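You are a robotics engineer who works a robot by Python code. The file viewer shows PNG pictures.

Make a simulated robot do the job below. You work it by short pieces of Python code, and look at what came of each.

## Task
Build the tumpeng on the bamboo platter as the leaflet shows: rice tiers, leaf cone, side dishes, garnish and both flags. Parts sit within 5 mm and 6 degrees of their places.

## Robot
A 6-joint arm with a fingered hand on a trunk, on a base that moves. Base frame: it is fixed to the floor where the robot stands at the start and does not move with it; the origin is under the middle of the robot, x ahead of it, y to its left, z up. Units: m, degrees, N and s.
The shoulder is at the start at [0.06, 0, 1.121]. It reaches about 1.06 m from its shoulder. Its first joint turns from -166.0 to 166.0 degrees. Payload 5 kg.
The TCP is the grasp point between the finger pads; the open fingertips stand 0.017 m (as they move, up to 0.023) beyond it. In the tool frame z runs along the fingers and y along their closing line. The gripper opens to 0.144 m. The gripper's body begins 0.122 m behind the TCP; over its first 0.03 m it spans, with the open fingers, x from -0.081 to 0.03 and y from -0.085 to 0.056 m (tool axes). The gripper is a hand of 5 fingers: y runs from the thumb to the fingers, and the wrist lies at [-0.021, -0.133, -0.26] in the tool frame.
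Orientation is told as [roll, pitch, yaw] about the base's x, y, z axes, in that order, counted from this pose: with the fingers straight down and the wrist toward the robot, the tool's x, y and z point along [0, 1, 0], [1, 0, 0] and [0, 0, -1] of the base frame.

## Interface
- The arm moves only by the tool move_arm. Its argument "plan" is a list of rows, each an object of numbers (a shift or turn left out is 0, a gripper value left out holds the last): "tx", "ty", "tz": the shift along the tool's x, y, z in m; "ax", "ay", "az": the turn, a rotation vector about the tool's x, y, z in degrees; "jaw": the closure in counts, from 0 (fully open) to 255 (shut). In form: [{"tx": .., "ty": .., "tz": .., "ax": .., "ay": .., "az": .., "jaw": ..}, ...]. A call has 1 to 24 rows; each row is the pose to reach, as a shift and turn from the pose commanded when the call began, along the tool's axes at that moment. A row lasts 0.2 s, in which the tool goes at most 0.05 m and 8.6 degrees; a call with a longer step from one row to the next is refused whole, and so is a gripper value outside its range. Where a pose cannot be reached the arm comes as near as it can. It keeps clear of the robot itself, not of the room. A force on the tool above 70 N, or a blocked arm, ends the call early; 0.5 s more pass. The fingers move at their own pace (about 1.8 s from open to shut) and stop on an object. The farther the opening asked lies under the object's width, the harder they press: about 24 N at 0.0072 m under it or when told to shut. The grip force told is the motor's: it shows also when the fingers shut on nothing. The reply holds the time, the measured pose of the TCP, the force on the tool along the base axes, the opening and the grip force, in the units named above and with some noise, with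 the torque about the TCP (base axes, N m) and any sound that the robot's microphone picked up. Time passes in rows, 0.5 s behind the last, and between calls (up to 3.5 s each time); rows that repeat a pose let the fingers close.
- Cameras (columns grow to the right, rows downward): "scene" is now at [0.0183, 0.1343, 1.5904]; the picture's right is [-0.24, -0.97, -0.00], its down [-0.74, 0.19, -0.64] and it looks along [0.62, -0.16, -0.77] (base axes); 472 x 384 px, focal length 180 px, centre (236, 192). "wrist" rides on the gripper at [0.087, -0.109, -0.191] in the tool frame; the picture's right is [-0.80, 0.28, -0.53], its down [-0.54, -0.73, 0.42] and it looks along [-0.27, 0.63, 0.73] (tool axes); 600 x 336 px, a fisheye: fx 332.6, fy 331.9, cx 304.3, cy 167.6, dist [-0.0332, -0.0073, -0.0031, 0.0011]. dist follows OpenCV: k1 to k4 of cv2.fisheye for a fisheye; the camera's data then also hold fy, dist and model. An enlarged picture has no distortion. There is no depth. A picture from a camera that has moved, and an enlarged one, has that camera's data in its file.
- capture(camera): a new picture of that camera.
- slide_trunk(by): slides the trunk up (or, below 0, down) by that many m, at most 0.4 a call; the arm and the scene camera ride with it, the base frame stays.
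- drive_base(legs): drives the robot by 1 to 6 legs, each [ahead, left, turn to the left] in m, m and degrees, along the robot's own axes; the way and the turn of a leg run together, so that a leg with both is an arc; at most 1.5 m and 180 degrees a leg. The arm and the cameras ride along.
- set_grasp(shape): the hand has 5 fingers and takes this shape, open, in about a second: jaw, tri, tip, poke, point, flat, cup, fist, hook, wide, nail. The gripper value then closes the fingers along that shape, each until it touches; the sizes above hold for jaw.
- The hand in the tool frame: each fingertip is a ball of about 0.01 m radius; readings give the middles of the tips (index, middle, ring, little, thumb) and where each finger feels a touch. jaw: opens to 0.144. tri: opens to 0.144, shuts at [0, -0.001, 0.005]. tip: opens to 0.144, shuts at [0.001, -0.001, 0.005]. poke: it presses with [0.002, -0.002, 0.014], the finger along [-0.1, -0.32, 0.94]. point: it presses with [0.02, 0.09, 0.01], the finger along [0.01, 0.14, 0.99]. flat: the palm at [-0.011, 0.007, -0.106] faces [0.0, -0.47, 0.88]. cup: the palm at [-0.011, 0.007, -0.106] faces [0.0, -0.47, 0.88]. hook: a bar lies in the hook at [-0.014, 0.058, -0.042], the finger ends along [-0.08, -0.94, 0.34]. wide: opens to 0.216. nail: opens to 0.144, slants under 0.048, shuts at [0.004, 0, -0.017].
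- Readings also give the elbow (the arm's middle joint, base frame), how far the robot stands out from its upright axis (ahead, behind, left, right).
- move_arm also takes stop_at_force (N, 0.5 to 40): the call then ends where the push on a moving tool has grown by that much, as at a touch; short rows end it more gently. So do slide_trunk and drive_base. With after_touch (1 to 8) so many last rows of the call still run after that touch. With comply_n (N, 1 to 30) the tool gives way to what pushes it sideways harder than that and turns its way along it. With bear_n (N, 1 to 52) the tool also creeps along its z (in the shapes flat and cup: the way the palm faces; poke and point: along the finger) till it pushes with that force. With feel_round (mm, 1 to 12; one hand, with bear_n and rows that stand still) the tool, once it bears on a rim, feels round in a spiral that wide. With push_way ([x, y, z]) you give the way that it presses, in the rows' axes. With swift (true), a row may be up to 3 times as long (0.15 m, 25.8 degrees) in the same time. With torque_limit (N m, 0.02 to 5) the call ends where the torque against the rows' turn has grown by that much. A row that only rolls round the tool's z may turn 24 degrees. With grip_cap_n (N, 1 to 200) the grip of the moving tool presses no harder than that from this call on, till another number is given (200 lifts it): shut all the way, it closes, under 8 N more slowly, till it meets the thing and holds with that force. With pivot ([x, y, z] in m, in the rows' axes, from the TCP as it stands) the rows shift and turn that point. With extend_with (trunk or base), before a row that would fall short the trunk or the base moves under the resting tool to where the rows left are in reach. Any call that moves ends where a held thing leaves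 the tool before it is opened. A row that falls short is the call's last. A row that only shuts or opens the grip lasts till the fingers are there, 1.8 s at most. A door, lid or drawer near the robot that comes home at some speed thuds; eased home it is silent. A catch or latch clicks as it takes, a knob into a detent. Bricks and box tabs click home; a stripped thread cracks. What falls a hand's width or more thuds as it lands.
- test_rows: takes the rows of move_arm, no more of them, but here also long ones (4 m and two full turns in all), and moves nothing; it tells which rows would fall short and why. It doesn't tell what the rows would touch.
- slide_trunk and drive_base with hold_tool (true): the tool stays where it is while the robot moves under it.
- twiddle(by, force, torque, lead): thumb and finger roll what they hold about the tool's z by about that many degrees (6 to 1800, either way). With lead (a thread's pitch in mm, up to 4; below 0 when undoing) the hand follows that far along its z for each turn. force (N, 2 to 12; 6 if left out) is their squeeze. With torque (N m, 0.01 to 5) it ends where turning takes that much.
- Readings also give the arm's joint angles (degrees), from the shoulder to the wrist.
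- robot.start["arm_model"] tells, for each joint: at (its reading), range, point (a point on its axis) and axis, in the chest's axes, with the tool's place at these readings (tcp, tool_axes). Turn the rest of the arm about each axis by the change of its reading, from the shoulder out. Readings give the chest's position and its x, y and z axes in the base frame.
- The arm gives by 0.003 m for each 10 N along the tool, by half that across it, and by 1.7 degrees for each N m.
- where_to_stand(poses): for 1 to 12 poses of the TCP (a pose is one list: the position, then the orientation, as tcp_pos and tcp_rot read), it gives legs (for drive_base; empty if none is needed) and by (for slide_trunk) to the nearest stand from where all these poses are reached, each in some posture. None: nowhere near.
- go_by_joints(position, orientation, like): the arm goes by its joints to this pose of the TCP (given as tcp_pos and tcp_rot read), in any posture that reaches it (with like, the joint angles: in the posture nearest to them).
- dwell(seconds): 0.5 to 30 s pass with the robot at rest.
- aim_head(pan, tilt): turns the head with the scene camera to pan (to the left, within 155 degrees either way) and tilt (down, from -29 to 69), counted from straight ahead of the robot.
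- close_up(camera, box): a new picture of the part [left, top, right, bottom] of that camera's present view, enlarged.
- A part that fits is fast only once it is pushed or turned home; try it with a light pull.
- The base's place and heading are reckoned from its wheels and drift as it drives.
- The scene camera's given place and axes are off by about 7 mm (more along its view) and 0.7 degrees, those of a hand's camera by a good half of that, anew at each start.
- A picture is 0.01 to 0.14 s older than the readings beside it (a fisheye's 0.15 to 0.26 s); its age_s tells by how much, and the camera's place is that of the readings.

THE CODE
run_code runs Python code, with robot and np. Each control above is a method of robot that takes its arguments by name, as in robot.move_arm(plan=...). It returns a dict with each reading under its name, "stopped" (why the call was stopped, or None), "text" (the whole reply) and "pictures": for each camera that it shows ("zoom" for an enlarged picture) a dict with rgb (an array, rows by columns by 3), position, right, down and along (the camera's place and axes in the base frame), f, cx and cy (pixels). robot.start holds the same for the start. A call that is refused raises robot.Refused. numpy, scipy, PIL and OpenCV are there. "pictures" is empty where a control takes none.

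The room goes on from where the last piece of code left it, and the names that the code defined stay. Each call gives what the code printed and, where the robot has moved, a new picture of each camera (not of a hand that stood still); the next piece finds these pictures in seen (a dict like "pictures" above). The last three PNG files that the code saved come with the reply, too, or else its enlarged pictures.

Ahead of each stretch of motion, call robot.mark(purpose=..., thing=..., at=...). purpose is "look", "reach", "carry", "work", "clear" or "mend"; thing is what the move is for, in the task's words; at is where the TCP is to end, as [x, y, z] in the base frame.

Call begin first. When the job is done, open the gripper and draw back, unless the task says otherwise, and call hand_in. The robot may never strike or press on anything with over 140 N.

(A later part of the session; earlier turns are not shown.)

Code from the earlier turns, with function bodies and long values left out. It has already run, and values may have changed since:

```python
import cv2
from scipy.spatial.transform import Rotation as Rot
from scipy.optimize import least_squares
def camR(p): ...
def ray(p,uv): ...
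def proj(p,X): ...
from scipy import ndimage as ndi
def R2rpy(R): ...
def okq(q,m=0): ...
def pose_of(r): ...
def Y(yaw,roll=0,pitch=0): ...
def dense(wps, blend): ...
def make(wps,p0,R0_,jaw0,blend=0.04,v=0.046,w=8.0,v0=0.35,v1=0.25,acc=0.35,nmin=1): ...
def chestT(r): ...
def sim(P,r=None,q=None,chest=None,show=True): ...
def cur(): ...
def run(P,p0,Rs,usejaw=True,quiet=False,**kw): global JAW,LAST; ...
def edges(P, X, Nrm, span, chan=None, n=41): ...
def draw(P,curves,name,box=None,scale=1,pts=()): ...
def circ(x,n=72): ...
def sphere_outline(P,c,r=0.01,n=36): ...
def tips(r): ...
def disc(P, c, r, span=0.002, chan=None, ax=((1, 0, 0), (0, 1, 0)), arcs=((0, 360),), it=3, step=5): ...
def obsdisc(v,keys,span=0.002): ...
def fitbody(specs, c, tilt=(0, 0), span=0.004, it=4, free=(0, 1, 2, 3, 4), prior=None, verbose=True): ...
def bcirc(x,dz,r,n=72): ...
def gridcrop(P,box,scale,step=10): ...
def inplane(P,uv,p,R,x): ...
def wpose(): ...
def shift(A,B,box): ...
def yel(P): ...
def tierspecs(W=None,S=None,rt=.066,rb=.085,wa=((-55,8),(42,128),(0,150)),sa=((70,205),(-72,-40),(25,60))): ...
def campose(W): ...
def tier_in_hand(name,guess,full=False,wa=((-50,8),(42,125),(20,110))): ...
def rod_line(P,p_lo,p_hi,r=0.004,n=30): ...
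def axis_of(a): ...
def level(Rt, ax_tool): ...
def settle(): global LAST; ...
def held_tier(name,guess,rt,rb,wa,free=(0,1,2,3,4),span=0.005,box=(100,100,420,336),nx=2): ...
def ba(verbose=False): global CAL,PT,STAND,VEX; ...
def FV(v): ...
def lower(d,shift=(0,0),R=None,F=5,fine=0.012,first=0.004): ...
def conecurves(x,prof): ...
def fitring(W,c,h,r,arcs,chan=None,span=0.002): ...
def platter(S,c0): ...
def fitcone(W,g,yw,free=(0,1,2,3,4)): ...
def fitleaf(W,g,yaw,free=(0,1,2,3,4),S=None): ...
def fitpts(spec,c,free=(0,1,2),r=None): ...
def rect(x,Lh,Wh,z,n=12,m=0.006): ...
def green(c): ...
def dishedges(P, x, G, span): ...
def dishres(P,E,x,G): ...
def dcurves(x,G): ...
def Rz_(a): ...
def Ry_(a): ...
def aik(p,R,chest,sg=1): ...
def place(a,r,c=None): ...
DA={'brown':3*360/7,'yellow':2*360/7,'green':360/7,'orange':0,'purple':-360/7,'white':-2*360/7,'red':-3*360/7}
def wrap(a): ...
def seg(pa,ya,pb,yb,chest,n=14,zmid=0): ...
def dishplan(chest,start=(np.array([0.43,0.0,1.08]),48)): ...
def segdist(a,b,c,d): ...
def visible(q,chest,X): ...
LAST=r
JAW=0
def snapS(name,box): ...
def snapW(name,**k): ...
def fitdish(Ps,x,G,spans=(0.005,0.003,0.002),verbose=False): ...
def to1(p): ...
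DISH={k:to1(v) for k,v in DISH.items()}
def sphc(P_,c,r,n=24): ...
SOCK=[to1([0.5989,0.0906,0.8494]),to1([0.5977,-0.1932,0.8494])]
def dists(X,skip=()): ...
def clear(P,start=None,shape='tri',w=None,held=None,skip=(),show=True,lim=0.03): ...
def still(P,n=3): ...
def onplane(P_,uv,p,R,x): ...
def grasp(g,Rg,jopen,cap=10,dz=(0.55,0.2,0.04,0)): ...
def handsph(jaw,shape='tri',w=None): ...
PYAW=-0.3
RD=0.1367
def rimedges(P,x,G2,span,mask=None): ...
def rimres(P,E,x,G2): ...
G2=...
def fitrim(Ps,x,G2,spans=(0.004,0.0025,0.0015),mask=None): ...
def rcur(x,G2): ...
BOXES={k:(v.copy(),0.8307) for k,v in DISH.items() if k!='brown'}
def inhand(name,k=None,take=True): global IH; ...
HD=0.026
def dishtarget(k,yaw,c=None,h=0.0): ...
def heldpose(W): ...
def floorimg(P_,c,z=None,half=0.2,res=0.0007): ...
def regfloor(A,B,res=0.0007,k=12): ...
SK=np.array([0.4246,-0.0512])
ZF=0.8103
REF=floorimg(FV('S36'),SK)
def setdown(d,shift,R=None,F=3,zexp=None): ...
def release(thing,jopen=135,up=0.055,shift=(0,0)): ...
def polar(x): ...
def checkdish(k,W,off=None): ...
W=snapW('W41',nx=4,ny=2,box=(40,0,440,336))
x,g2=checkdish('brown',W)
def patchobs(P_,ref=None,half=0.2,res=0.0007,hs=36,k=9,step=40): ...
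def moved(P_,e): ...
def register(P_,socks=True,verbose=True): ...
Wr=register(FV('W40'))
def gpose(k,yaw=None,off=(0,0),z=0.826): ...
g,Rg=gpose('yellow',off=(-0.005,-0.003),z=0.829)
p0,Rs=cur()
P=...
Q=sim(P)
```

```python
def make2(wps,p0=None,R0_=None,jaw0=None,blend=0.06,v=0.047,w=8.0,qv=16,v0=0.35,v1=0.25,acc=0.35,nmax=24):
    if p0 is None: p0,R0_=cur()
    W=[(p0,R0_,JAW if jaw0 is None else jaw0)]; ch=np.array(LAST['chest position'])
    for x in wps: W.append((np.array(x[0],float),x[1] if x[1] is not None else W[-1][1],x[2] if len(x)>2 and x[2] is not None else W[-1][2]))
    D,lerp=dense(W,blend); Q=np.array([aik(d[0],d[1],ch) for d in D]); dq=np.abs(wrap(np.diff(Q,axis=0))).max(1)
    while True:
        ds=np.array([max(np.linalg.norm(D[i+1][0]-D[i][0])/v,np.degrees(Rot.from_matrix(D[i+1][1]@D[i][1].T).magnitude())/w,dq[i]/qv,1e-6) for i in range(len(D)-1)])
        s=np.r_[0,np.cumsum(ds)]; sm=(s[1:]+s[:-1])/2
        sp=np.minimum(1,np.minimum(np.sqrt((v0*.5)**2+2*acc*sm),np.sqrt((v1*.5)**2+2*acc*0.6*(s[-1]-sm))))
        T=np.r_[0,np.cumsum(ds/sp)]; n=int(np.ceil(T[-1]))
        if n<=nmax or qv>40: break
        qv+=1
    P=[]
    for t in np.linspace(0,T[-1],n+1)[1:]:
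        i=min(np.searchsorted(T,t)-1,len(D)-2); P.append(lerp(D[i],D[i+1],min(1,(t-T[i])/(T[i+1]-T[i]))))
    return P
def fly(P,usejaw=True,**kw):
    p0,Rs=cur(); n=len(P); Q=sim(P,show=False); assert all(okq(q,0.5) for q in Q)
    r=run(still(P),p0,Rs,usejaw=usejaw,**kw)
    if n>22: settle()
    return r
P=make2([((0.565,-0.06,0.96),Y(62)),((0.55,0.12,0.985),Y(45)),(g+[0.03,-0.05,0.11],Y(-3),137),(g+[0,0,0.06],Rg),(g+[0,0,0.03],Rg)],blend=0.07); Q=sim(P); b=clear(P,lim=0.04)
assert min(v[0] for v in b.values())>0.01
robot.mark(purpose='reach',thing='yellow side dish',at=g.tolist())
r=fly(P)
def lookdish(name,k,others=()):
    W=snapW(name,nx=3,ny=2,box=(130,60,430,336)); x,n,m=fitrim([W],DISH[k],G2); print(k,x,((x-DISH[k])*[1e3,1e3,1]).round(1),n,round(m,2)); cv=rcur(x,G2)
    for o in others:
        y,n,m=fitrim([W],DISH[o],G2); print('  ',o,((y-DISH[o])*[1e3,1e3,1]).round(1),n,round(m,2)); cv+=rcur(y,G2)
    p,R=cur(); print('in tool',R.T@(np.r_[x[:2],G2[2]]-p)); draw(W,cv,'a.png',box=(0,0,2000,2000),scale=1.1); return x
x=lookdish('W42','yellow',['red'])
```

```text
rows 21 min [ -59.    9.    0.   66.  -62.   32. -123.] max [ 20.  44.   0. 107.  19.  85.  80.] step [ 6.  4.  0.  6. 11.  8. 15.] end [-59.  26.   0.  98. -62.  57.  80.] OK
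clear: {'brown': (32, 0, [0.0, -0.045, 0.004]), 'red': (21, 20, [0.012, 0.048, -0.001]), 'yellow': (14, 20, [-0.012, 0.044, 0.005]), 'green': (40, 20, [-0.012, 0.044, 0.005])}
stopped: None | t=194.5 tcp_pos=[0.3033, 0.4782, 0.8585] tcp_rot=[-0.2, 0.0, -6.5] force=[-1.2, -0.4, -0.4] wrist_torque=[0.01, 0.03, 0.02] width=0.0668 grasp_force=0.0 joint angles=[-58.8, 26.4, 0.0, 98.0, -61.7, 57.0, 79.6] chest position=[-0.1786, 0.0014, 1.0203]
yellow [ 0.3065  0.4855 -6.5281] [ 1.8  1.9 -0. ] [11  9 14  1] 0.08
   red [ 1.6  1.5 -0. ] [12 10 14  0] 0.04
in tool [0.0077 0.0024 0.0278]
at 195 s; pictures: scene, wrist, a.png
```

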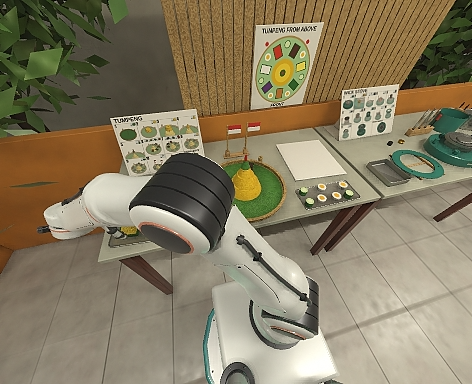

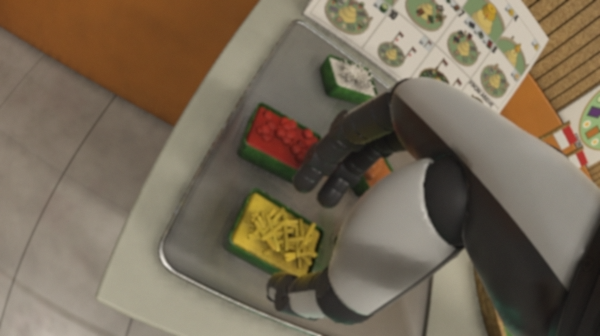

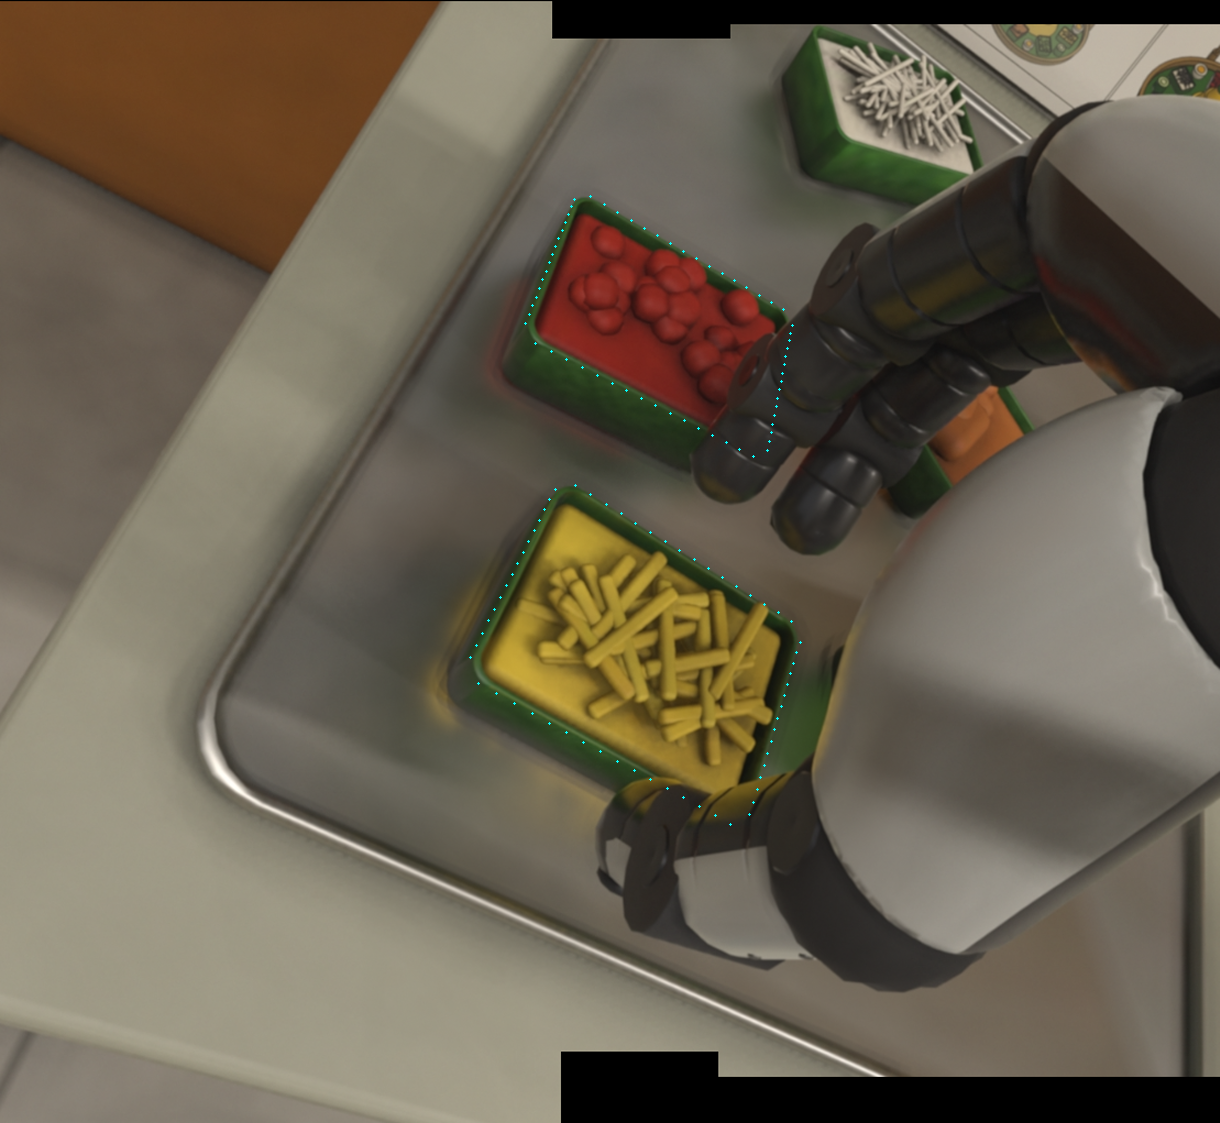

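```python
def grasp2(x,off=(0,0),depth=0.005,jopen=135,cap=10):
    p,R=cur(); Rg=Y(x[2]+180*round((R2rpy(R)[2]-x[2])/180)); g=np.r_[x[:2],G2[2]-depth]+Rg@np.r_[off,0]
    return grasp(g,Rg,jopen,cap)
r=grasp2(x,off=(-0.005,-0.0025),depth=0.0022,jopen=137)
x=inhand('W43')
```

```text
rows 6 min [-59.  26.   0.  98. -63.  54.  80.] max [-59.  29.   0.  99. -62.  57.  84.] step [0. 1. 0. 1. 1. 2. 2.] end [-59.  29.   0.  99. -63.  54.  84.] OK
stopped: None | t=197.3 tcp_pos=[0.3036, 0.4813, 0.8289] tcp_rot=[-0.2, 0.0, -6.5] force=[-0.1, 0.0, 0.1] wrist_torque=[-0.01, 0.0, -0.02] width=0.0466 grasp_force=9.6 joint angles=[-58.8, 29.2, 0.0, 98.4, -63.1, 54.4, 83.7] chest position=[-0.1786, 0.0014, 1.0203]
  > touch: [[0.0123, 0.0243, 0.0053], [-0.0124, 0.0249, 0.0053], -, -, [-0.0001, -0.0282, 0.0029]]
[[0.0125, 0.0317, 0.0059], [-0.0112, 0.0328, 0.0057], [-0.0003, -0.0373, 0.0046]]
dish [ 0.3038  0.4848 -5.3786] [ 5  5 14  0] 0.03 in tool [ 0.0035 -0.0002 -0.0018] dyaw 1.1
at 197 s; pictures: scene, wrist, a.png
```

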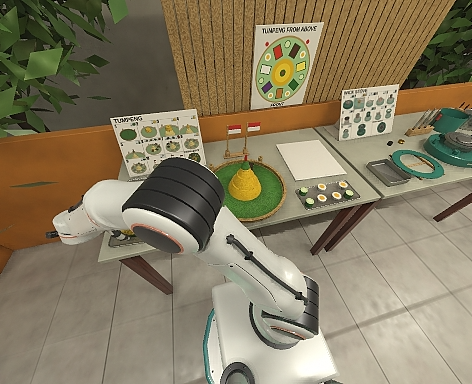

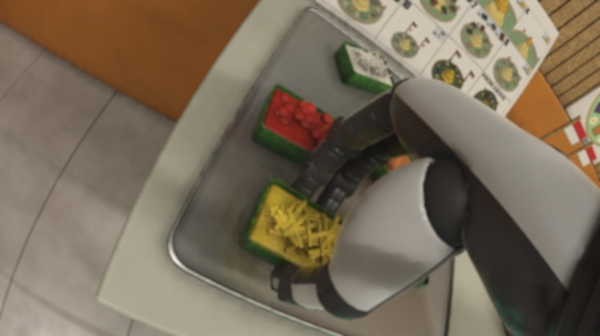

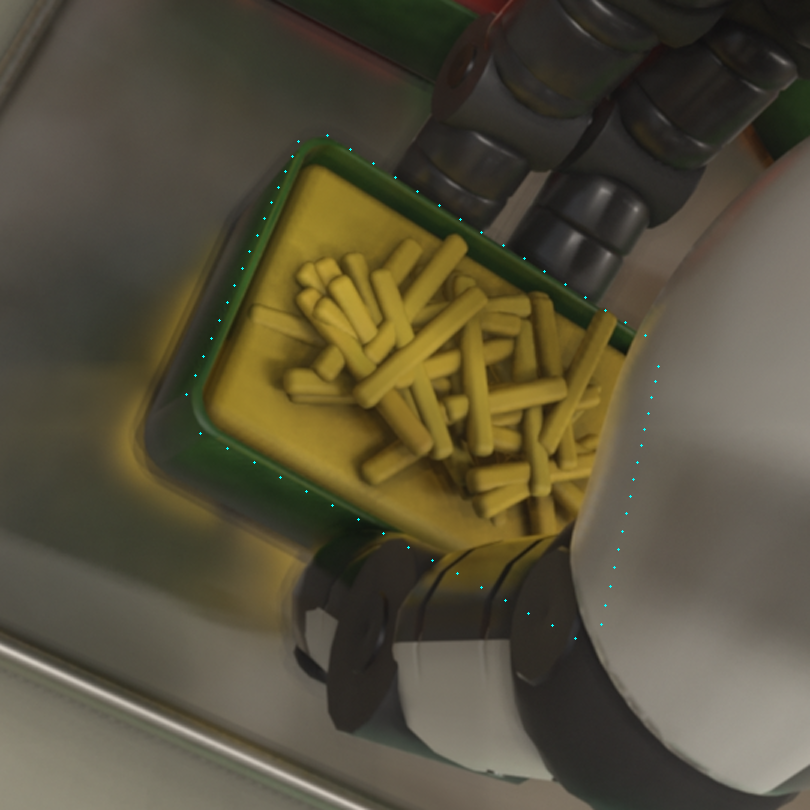

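```python
BOXES.pop('yellow',None); HD=0.027
def heldmodel():
    c,Rd=IH['tool']; return np.array([[*(c+Rd@[b,a,-z]),0.003] for a in np.linspace(-0.034,0.034,5) for b in(-0.024,0,0.024) for z in(0.023,0.002)])
DH=heldmodel(); print(DH[:,2].max())
tg,Rp=dishtarget('yellow',DA['yellow']-90,h=0.010); print(tg,R2rpy(Rp)); p0,Rs=cur()
routes={'front':[(p0+[0,0,0.07],Rs),((0.31,0.2,0.98),Y(2)),((0.315,-0.13,0.99),Y(10)),(tg+[-0.02,0,0.10],Rp),(tg+[0,0,0.04],Rp),(tg,Rp)],
'over':[(p0+[0,0,0.07],Rs),((0.37,0.2,1.05),Y(2)),((0.425,-0.05,1.10),Y(10)),(tg+[0,-0.01,0.22],Rp),(tg+[0,0,0.04],Rp),(tg,Rp)],
'back':[(p0+[0,0,0.07],Rs),((0.50,0.17,0.97),Y(2)),((0.56,-0.10,0.985),Y(10)),(tg+[0.015,0,0.10],Rp),(tg+[0,0,0.04],Rp),(tg,Rp)]}
PP={}
for n,w_ in routes.items():
    P=make2(w_,blend=0.07,v=0.049,nmax=30); Q=sim(P); print(n,Q[:,5].min().round(0)); clear(P,w=0.05,held=DH,lim=0.05); PP[n]=P
```

```text
0.021294396944907625
[ 0.4552 -0.188   0.8455] [ 0.      0.     11.4357]
rows 22 min [-59. -22.   0.  98. -63.  35. -88.] max [ 29.  29.   0. 134.  41.  58.  84.] step [ 9.  8.  0.  7. 11.  4. 16.] end [ 28.  21.   0. 108.  41.  35. -88.] OK
front 35.0
clear: {'red': (11, 0, [-0.013, 0.06, -0.023]), 'green': (25, 1, [-0.03, 0.024, 0.021]), 'tower': (18, 21, [0.038, -0.001, 0.021]), 'rim': (22, 21, [-0.03, 0.024, 0.021]), 'brown': (41, 21, [0.012, 0.048, -0.012])}
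rows 24 min [-59. -11.   0.  95. -63.  35. -88.] max [ 29.  29.   0. 114.  41.  60.  84.] step [ 7.  6.  0.  4.  8.  6. 13.] end [ 28.  21.   0. 108.  41.  35. -88.] OK
over 35.0
clear: {'red': (10, 0, [-0.013, 0.06, -0.023]), 'green': (26, 1, [-0.03, 0.024, 0.021]), 'tower': (18, 23, [0.038, -0.001, 0.021]), 'rim': (22, 23, [-0.031, -0.024, 0.021]), 'brown': (41, 23, [0.012, 0.048, -0.012])}
rows 22 min [-59.  11.   0.  91. -63.  35. -88.] max [ 28.  29.   0. 108.  41.  58.  84.] step [ 6.  4.  0.  5.  8.  4. 13.] end [ 28.  21.   0. 108.  41.  35. -88.] OK
back 35.0
clear: {'red': (10, 0, [-0.013, 0.06, -0.023]), 'green': (25, 1, [-0.03, 0.024, 0.021]), 'tower': (18, 21, [0.038, -0.001, 0.021]), 'rim': (22, 21, [-0.03, 0.024, 0.021]), 'brown': (41, 21, [0.012, 0.048, -0.012])}
at 197 s; pictures: none, as the robot has not moved
```

```python
robot.mark(purpose='carry',thing='yellow side dish',at=(tg-[0,0,0.01]).tolist())
r=fly(PP['back'],usejaw=False); print([r['fingertips'][i] for i in(0,1,4)])
def hover(name,k):
    W0=snapW(name,nx=4,ny=2,box=(40,0,440,336)); W=register(W0); x,z=heldpose(W); g2=[*G2[:2],z,G2[3]]
    x2,n,m=fitrim([W],x,g2,spans=(0.003,0.002,0.0015)); t=np.r_[place(DA[k]+PYAW,RD),DA[k]-90+PYAW]
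    e=t-x; e[2]=wrap(2*e[2])/2; e2=t-x2; e2[2]=wrap(2*e2[2])/2
    print('to go (rigid)',(e*[1e3,1e3,1]).round(1),'(refit)',(e2*[1e3,1e3,1]).round(1),n,round(m,2),'top z %.4f'%z)
    u=proj(W,np.r_[x[:2],z])[0]; draw(W,rcur(x2,g2),'a.png',box=(u[0]-300,u[1]-260,u[0]+220,u[1]+260),scale=1.6)
    return e,e2,z
e,e2,z=hover('W44','yellow')
```

```text
stopped: None | t=202.9 tcp_pos=[0.4514, -0.1881, 0.8407] tcp_rot=[0.1, 0.0, 11.0] force=[-0.3, 0.2, -1.3] wrist_torque=[-0.01, 0.02, -0.02] width=0.0465 grasp_force=9.9 joint angles=[27.6, 20.9, 0.0, 109.2, 42.0, 33.7, -88.0] chest position=[-0.179, -0.0011, 1.0206]
  > touch: [[0.0133, 0.0244, 0.005], [-0.0123, 0.0252, 0.0053], -, -, [0.0002, -0.0292, 0.0039]]
[[0.0131, 0.0313, 0.0055], [-0.0122, 0.0318, 0.0058], [-0.0003, -0.0373, 0.0046]]
reg: patches 25 sockets 0 shift [-2.2  0.2  1.1] [-0.02  0.09  0.03] mad 0.08
to go (rigid) [5.5 0.1 0.5] (refit) [ 6.  -0.1  0.3] [10  5 14  0] 0.06 top z 0.8447
at 203 s; pictures: scene, wrist, a.png
```

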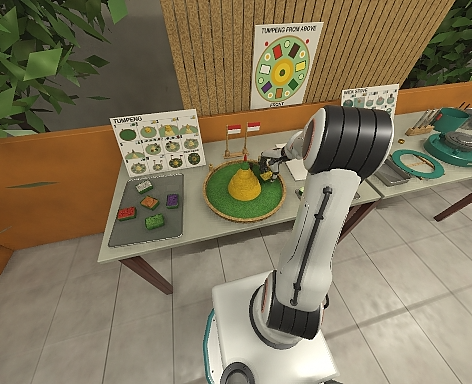

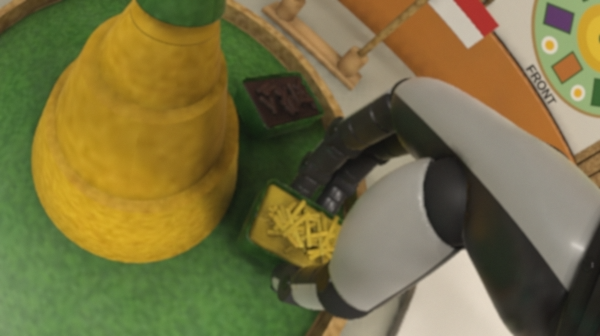

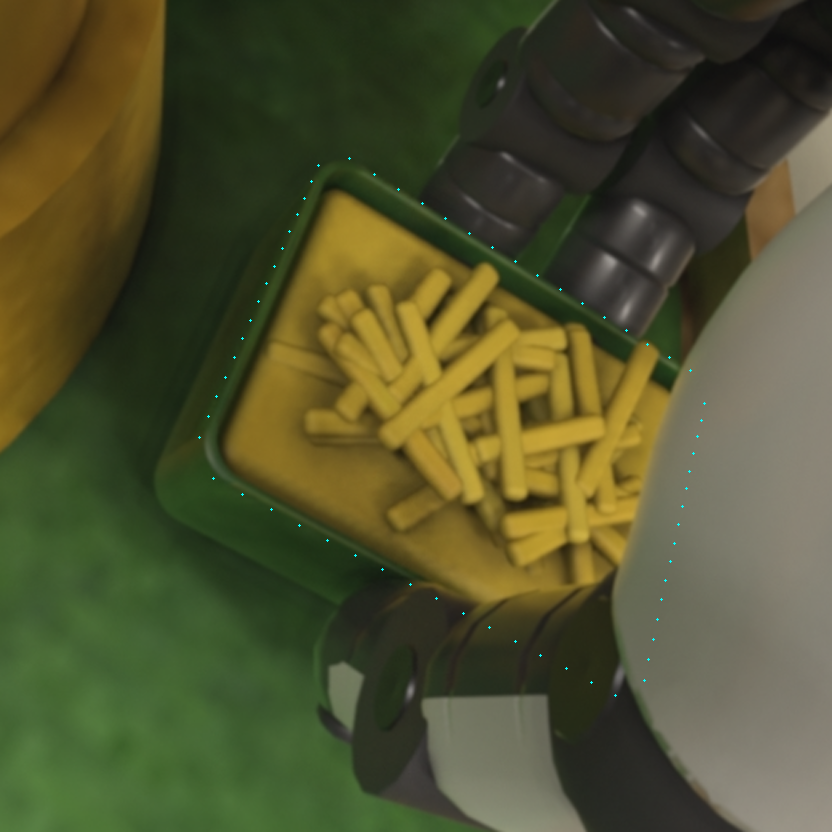

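```python
RC=[pose_of(LAST)[1],1]
_run=run
def run(P,p0,Rs,usejaw=True,quiet=False,**kw):
    r=_run(P,p0,Rs,usejaw,quiet,**kw); Rm=pose_of(r)[1]; Rt=P[-1][1]; d=Rot.from_matrix(Rm@Rt.T).as_rotvec()
    if np.degrees(np.linalg.norm(d))>1.2: RC[0]=Rm; RC[1]=1
    else: RC[1]=min(RC[1]+1,6); RC[0]=Rot.from_rotvec(d/RC[1]).as_matrix()@Rt
    return r
def cur(): return pose_of(LAST)[0],RC[0]
def finish(k,e,z,name,up=0.055):
    p,R=cur(); d=z-(ZF+HD)
    setdown(d+0.005,e[:2],R=Y(R2rpy(R)[2]+e[2]),zexp=p[2]-d)
    release(k+' side dish',up=up)
    W=register(snapW(name,nx=4,ny=2,box=(40,0,440,336))); x,g2=checkdish(k,W,off=np.zeros(2))
    draw(W,rcur(x,g2),'a.png',scale=2); return W
W=finish('yellow',(e+e2)/2,z,'W45')
S=register(snapS('S45',(190,140,310,235))); checkdish('yellow',S,off=np.zeros(2)); checkdish('brown',W,off=np.zeros(2))
draw(S,sum([rcur(BOXES[k][0],[*G2[:2],ZF+HD]) for k in('brown','yellow')],[]),'b.png',box=(250,50,620,400),scale=3)
```

```text
rows 5 min [ 28.  21.   0. 108.  42.  33. -91.] max [ 28.  23.   0. 109.  44.  34. -88.] step [0. 1. 0. 0. 1. 0. 1.] end [ 28.  23.   0. 109.  44.  33. -91.] OK
stopped: stopped in row 5: the force on the tool changed by as much as was asked; the commanded pose now lies on the row's line, as far along as the tool got | t=204.4 tcp_pos=[0.457, -0.1865, 0.8325] tcp_rot=[0.0, 0.1, 11.4] force=[0.0, 0.8, 0.9] wrist_torque=[0.04, 0.02, -0.01] width=0.0465 grasp_force=10.4 joint angles=[27.4, 22.3, 0.0, 108.4, 42.7, 33.5, -88.9] chest position=[-0.1791, -0.0011, 1.0205]
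  > touch: [[0.0128, 0.0246, 0.0043], [-0.0137, 0.0247, 0.0047], -, -, [0.0017, -0.0296, 0.0035]]
stopped: None | t=207.1 tcp_pos=[0.4564, -0.1858, 0.8891] tcp_rot=[0.0, 0.1, 11.3] force=[0.0, -0.3, -0.4] wrist_torque=[0.0, -0.03, -0.01] width=0.0676 grasp_force=0.0 joint angles=[27.3, 17.5, 0.0, 106.3, 33.0, 38.9, -80.6] chest position=[-0.1791, -0.0011, 1.0206]
reg: patches 46 sockets 1 shift [-1.3  0.6  0.8] [-0.09  0.01 -0.17] mad 0.08
yellow error mm/deg [-0.9  1.  -0.6] [ 4  9 12  2] 0.13
reg: patches 87 sockets 1 shift [-0.1 -0.   0.3] [-0.01  0.01  0.  ] mad 0.03
yellow error mm/deg [-1.6  2.  -0.7] [ 0 14  6  0] 0.12
brown error mm/deg [0.2 2.2 1.3] [ 0 14 14 11] 0.07
at 207 s; pictures: scene, wrist, a.png, b.png
```

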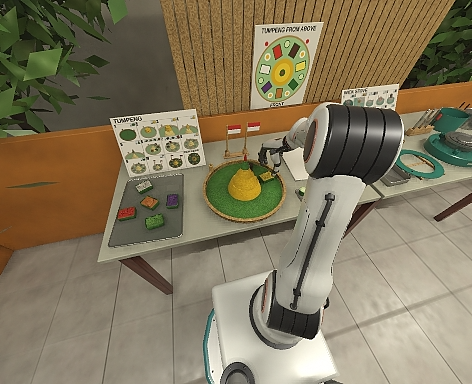

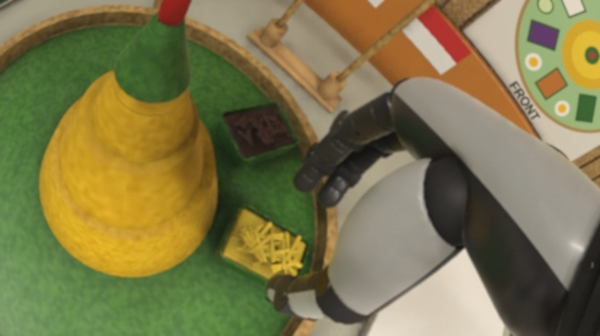

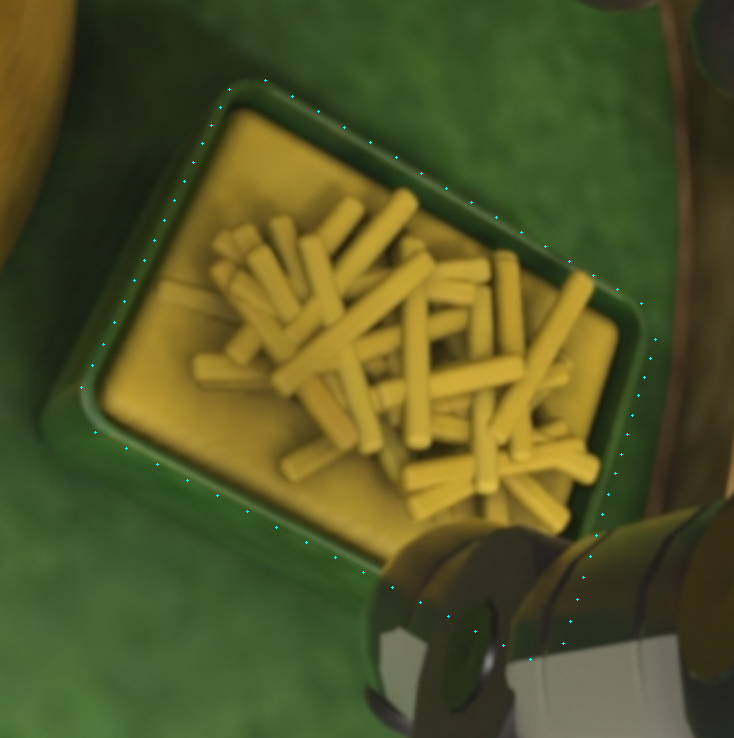

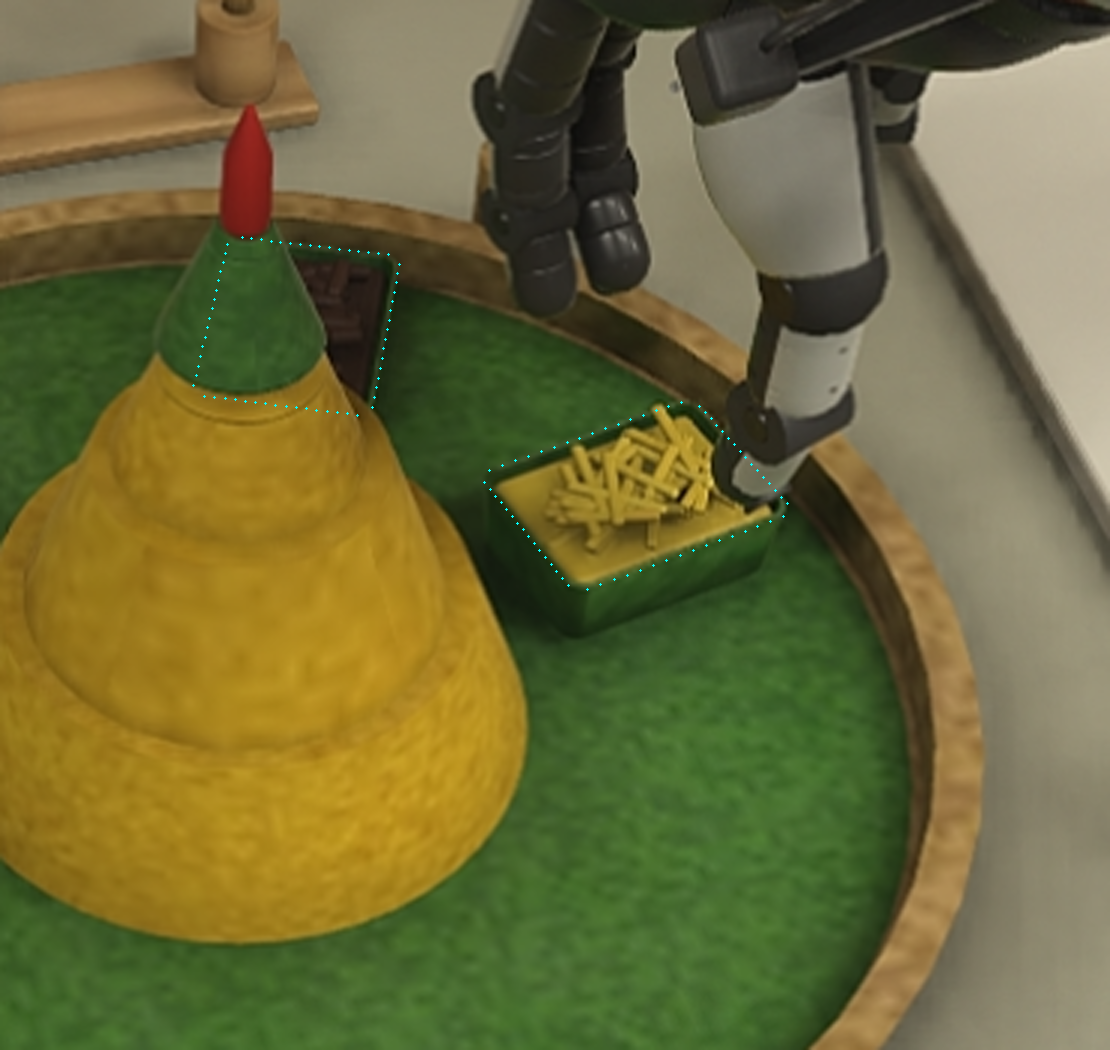

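```python
HD=0.0263
g,Rg=gpose('green',off=(-0.002,0),z=0.827)
clear([(g,Rg,137)],start=(g+[0,0,0.04],Rg,137))
p0,Rs=cur()
P=make2([((0.47,-0.185,0.95),Y(11)),((0.565,-0.09,0.985),Y(10)),((0.50,0.13,0.98),Y(9)),(g+[0.025,-0.04,0.11],Rg,137),(g+[0,0,0.06],Rg),(g+[0,0,0.03],Rg)],blend=0.07,v=0.049); Q=sim(P); b=clear(P,lim=0.05)
```

```text
clear: {'orange': (8, 0, [0.012, 0.056, -0.012]), 'green': (8, 0, [0.0, -0.044, 0.004])}
rows 19 min [-47.   5.   0.  90. -60.  33. -81.] max [ 27.  19.   0. 117.  33.  45.  72.] step [ 6.  3.  0.  5.  7.  3. 11.] end [-47.  14.   0. 117. -60.  33.  72.] OK
clear: {'yellow': (35, 0, [0.0, -0.045, 0.004]), 'tower': (45, 6, [0.0, -0.059, -0.039]), 'green': (15, 18, [0.0, -0.044, 0.004]), 'orange': (24, 18, [0.012, 0.052, -0.006]), 'purple': (41, 18, [-0.012, 0.044, 0.005])}
at 207 s; pictures: none, as the robot has not moved
```

```python
robot.mark(purpose='reach',thing='green side dish',at=g.tolist())
r=fly(P); print(g)
x=lookdish('W46','green',['orange','red'])
```

```text
stopped: None | t=212.1 tcp_pos=[0.3198, 0.3768, 0.8609] tcp_rot=[0.1, 0.2, 8.7] force=[0.3, 0.0, 0.0] wrist_torque=[0.01, -0.02, -0.02] width=0.0667 grasp_force=0.0 joint angles=[-47.0, 13.0, 0.0, 117.1, -58.7, 33.3, 70.2] chest position=[-0.1801, 0.0005, 1.0204]
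[0.322  0.3784 0.827 ]
green [0.3242 0.3792 8.5548] [ 2.5 -1.2  0.1] [14 10 14 12] 0.08
   orange [ 2.8 -1.2 -0.1] [14  6  0 14] 0.03
   red [ 3.6 -0.1  0.2] [ 8 14 14 14] 0.06
in tool [0.0017 0.0047 0.0302]
at 212 s; pictures: scene, wrist, a.png
```

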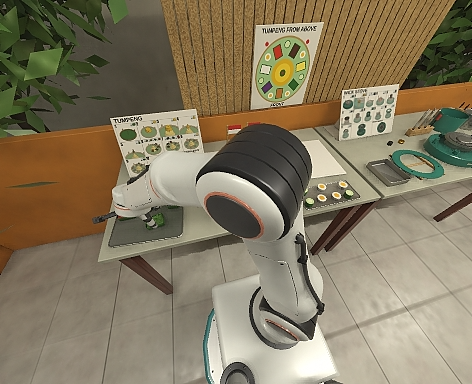

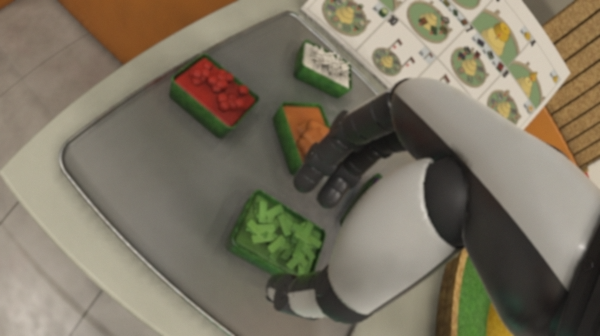

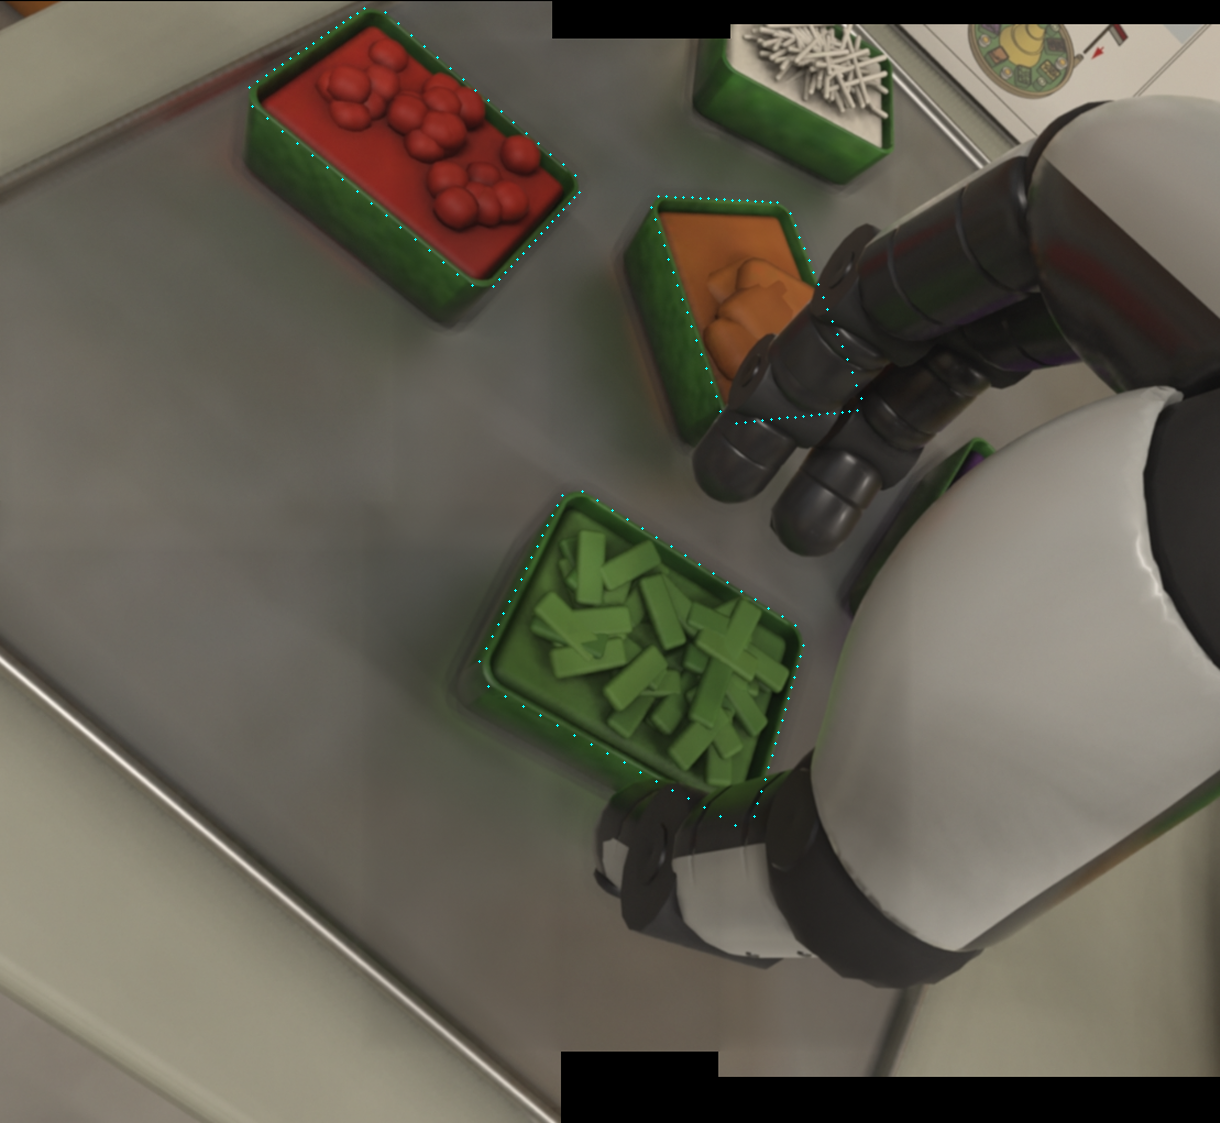

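```python
r=grasp2(x,off=(-0.001,-0.001),depth=0.004,jopen=137)
x=inhand('W47'); BOXES.pop('green',None); DH=heldmodel()
tg,Rp=dishtarget('green',DA['green']-90,h=0.012); print(tg,R2rpy(Rp)); p0,Rs=cur()
routes={'front':[(p0+[0,0,0.07],Rs),((0.30,0.15,0.97),Y(-10)),((0.30,-0.10,0.98),Y(-32)),(tg+[-0.005,0,0.10],Rp),(tg+[0,0,0.04],Rp),(tg,Rp)],
'front2':[(p0+[0,0,0.07],Rs),((0.29,0.15,0.93),Y(-22)),((0.285,-0.08,0.93),Y(-40)),(tg+[-0.005,0,0.07],Rp),(tg+[0,0,0.03],Rp),(tg,Rp)],
'over':[(p0+[0,0,0.07],Rs),((0.35,0.12,1.06),Y(-12)),((0.36,-0.08,1.07),Y(-32)),(tg+[0,0,0.16],Rp),(tg+[0,0,0.04],Rp),(tg,Rp)]}
PP={}
for n,w_ in routes.items():
    P=make2(w_,blend=0.07,v=0.049,nmax=30); Q=sim(P); print(n,Q[:,5].min().round(0)); clear(P[:-4],w=0.05,held=DH,lim=0.05); PP[n]=P
```

```text
rows 6 min [-47.  13.   0. 117. -65.  30.  70.] max [-47.  17.   0. 118. -59.  33.  79.] step [0. 2. 0. 0. 3. 1. 4.] end [-47.  17.   0. 118. -65.  30.  79.] OK
stopped: None | t=214.8 tcp_pos=[0.3247, 0.3767, 0.8239] tcp_rot=[0.1, 0.2, 8.7] force=[0.3, 0.4, -0.1] wrist_torque=[0.0, 0.03, -0.03] width=0.0464 grasp_force=9.8 joint angles=[-46.7, 17.0, 0.0, 117.7, -65.0, 30.0, 78.9] chest position=[-0.18, 0.0006, 1.0204]
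  > touch: [[0.0117, 0.0242, 0.0048], [-0.0111, 0.024, 0.0054], -, -, [0.0004, -0.0285, 0.0048]]
[[0.0109, 0.0318, 0.0053], [-0.0122, 0.0311, 0.0049], [-0.0003, -0.0369, 0.0041]]
dish [0.3237 0.377  8.9801] [12  7  5  0] 0.07 in tool [ 0.0005 -0.001  -0.0068] dyaw 0.4
[ 0.3392 -0.1586  0.8418] [  0.       0.     -39.2677]
rows 18 min [-47. -23.   0. 118. -65.  19.  31.] max [ 15.  17.   0. 136. -36.  45.  79.] step [ 8.  7.  0.  4.  8.  6. 11.] end [ 15.   1.   0. 136. -63.  19.  72.] OK
front 19.0
clear: {'purple': (31, 0, [-0.012, 0.052, -0.012]), 'orange': (13, 0, [0.012, 0.048, -0.012]), 'tower': (43, 10, [-0.013, 0.075, -0.046])}
rows 17 min [-47. -20.   0. 118. -65.  19.  49.] max [ 15.  17.   0. 141. -45.  50.  79.] step [ 8.  6.  0.  4.  8.  6. 10.] end [ 15.   1.   0. 136. -63.  19.  72.] OK
front2 19.0
clear: {'purple': (31, 0, [-0.012, 0.052, -0.012]), 'orange': (13, 0, [0.012, 0.048, -0.012]), 'tower': (44, 12, [0.035, 0.023, 0.016])}
rows 20 min [-47. -17.   0. 117. -65.  19.  24.] max [ 15.  17.   0. 136. -35.  56.  79.] step [ 6.  5.  0.  4.  8.  8. 11.] end [ 15.   1.   0. 136. -63.  19.  72.] OK
over 19.0
clear: {'purple': (31, 0, [-0.012, 0.052, -0.012]), 'orange': (13, 0, [0.012, 0.048, -0.012]), 'tower': (33, 12, [0.035, 0.023, 0.016])}
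at 215 s; pictures: scene, wrist, a.png
```

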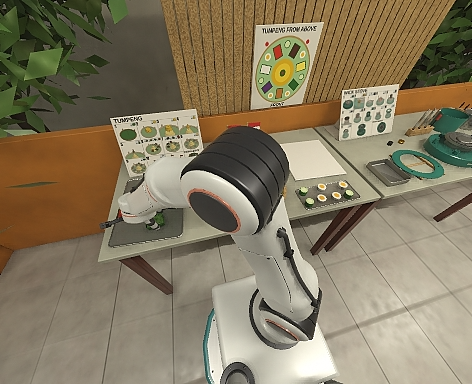

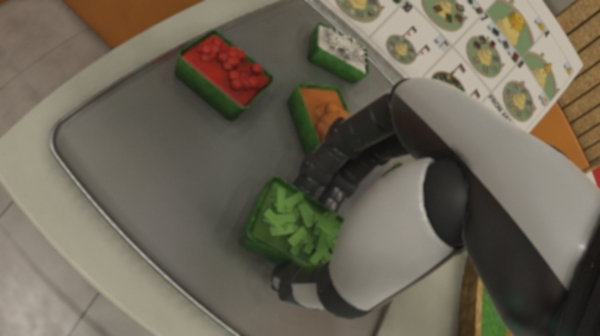

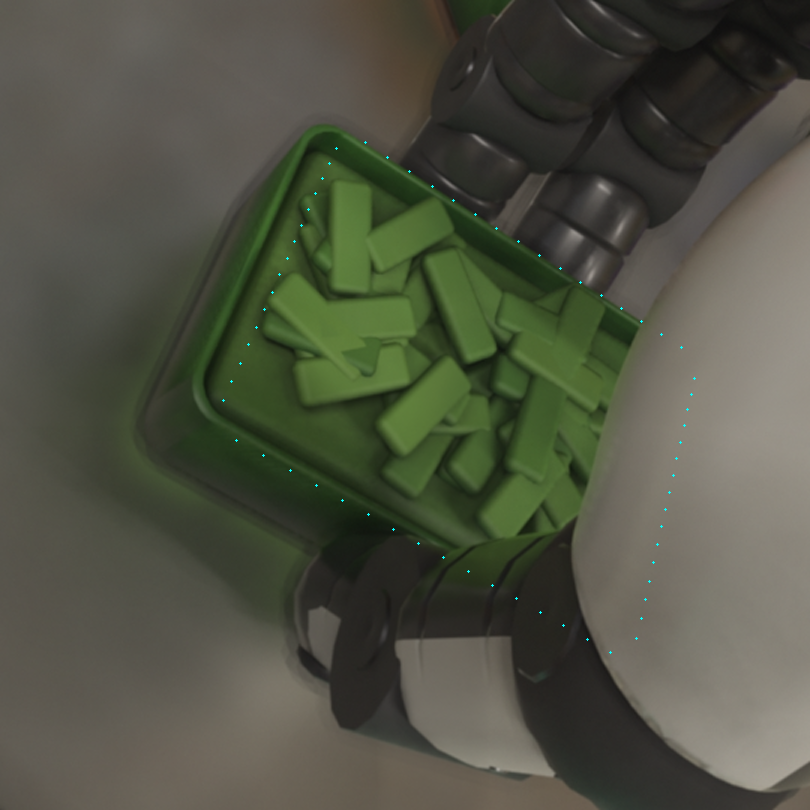

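```python
def inhand(name,take=True,guess=(0.002,-0.003),spans=(0.004,0.0025,0.0015)):
    global IH
    W=snapW(name,nx=2,ny=2,box=(200,130,400,336)) if take else FV(name); p,R=pose_of(LAST)
    g=p+R@[*guess,0]; x,n,m=fitrim([W],[g[0],g[1],R2rpy(R)[2]],G2,spans=spans)
    c=np.array([x[0],x[1],G2[2]]); Rd=Rz_(np.radians(x[2])); Rc=camR(W)
    IH=dict(W=W,cam=(Rc.T@(c-W['position']),Rc.T@Rd),tool=(R.T@(c-p),R.T@Rd))
    print('dish',x,n,round(m,2),'in tool',IH['tool'][0].round(4),'dyaw %.1f'%wrap(x[2]-R2rpy(R)[2]))
    draw(W,rcur(x,G2),'a.png',box=(60,60,600,600),scale=1.5); return x
x=inhand('W47',take=False,guess=(0.0058,-0.0025),spans=(0.0015,0.0012))
W=FV('W47'); print([(o,((fitrim([W],DISH[o],G2)[0]-DISH[o])*[1e3,1e3,1]).round(1)) for o in('orange',)])
```

```text
dish [0.3227 0.3831 9.1406] [14  8 14  0] 0.07 in tool [ 0.0066 -0.001  -0.0068] dyaw 0.4
[('orange', array([-1.3,  1.1,  0.4]))]
at 215 s; pictures: a.png
```

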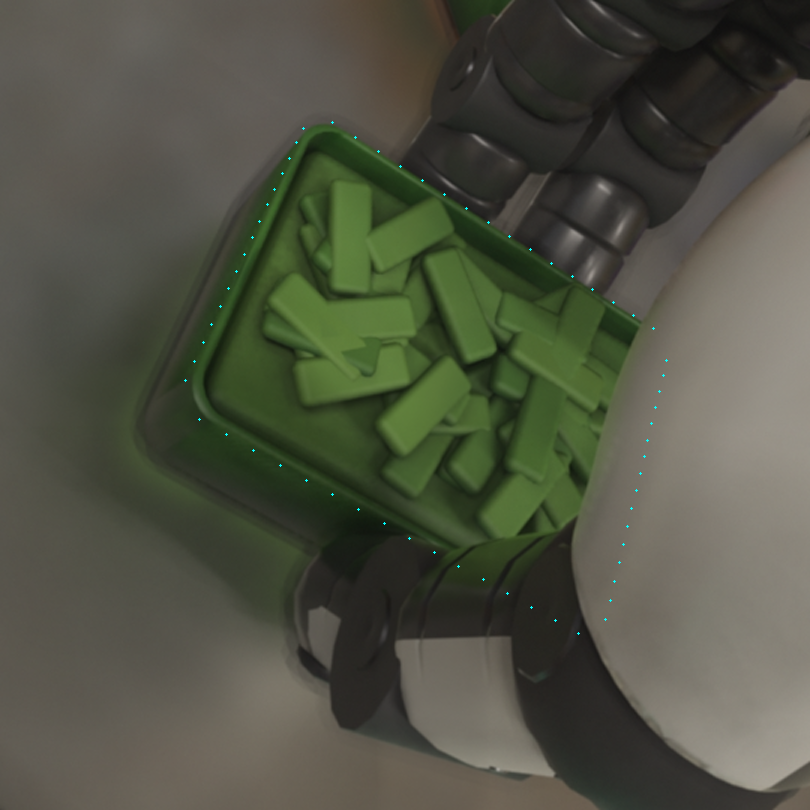

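```python
DH=heldmodel(); tg,Rp=dishtarget('green',DA['green']-90,h=0.012); p0,Rs=cur(); print(tg)
P=make2([(p0+[0,0,0.07],Rs),((0.29,0.15,0.945),Y(-18)),((0.285,-0.09,0.945),Y(-38)),(tg+[-0.005,0,0.075],Rp),(tg+[0,0,0.03],Rp),(tg,Rp)],blend=0.07,v=0.047); sim(P); b=clear(P,w=0.05,held=DH,lim=0.05)
assert min(v[0] for v in b.values())>0.01
robot.mark(purpose='carry',thing='green side dish',at=(tg-[0,0,0.012]).tolist())
r=fly(P,usejaw=False); print([r['fingertips'][i] for i in(0,1,4)])
e,e2,z=hover('W48','green')
```

```text
[ 0.3354 -0.1634  0.8418]
rows 18 min [-47. -22.   0. 118. -65.  19.  44.] max [ 16.  17.   0. 140. -42.  49.  79.] step [ 8.  6.  0.  4.  8.  6. 10.] end [ 16.   0.   0. 136. -63.  19.  72.] OK
clear: {'purple': (31, 0, [-0.012, 0.052, -0.012]), 'orange': (13, 0, [0.012, 0.048, -0.012]), 'tower': (19, 17, [0.041, -0.001, 0.016]), 'rim': (22, 17, [-0.027, 0.023, 0.016]), 'yellow': (38, 17, [0.012, 0.048, -0.012])}
stopped: None | t=219.2 tcp_pos=[0.3359, -0.1631, 0.841] tcp_rot=[0.3, 0.0, -39.1] force=[1.1, 1.0, -0.4] wrist_torque=[0.01, 0.0, 0.01] width=0.0464 grasp_force=10.5 joint angles=[15.7, 0.4, 0.0, 136.3, -63.1, 18.5, 71.9] chest position=[-0.1802, -0.0009, 1.0199]
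  > touch: [[0.0118, 0.0241, 0.0049], [-0.0117, 0.024, 0.005], -, -, [0.0005, -0.0284, 0.0039]]
[[0.0109, 0.0318, 0.0053], [-0.0122, 0.0311, 0.0049], [-0.0003, -0.0369, 0.0041]]
reg: patches 28 sockets 1 shift [-0.9  2.1  1.7] [-0.    0.27 -0.06] mad 0.07
to go (rigid) [ 0.9 -2.3 -0. ] (refit) [ 0.7 -2.5 -0. ] [ 4  9 14  0] 0.08 top z 0.8481
at 219 s; pictures: scene, wrist, a.png
```

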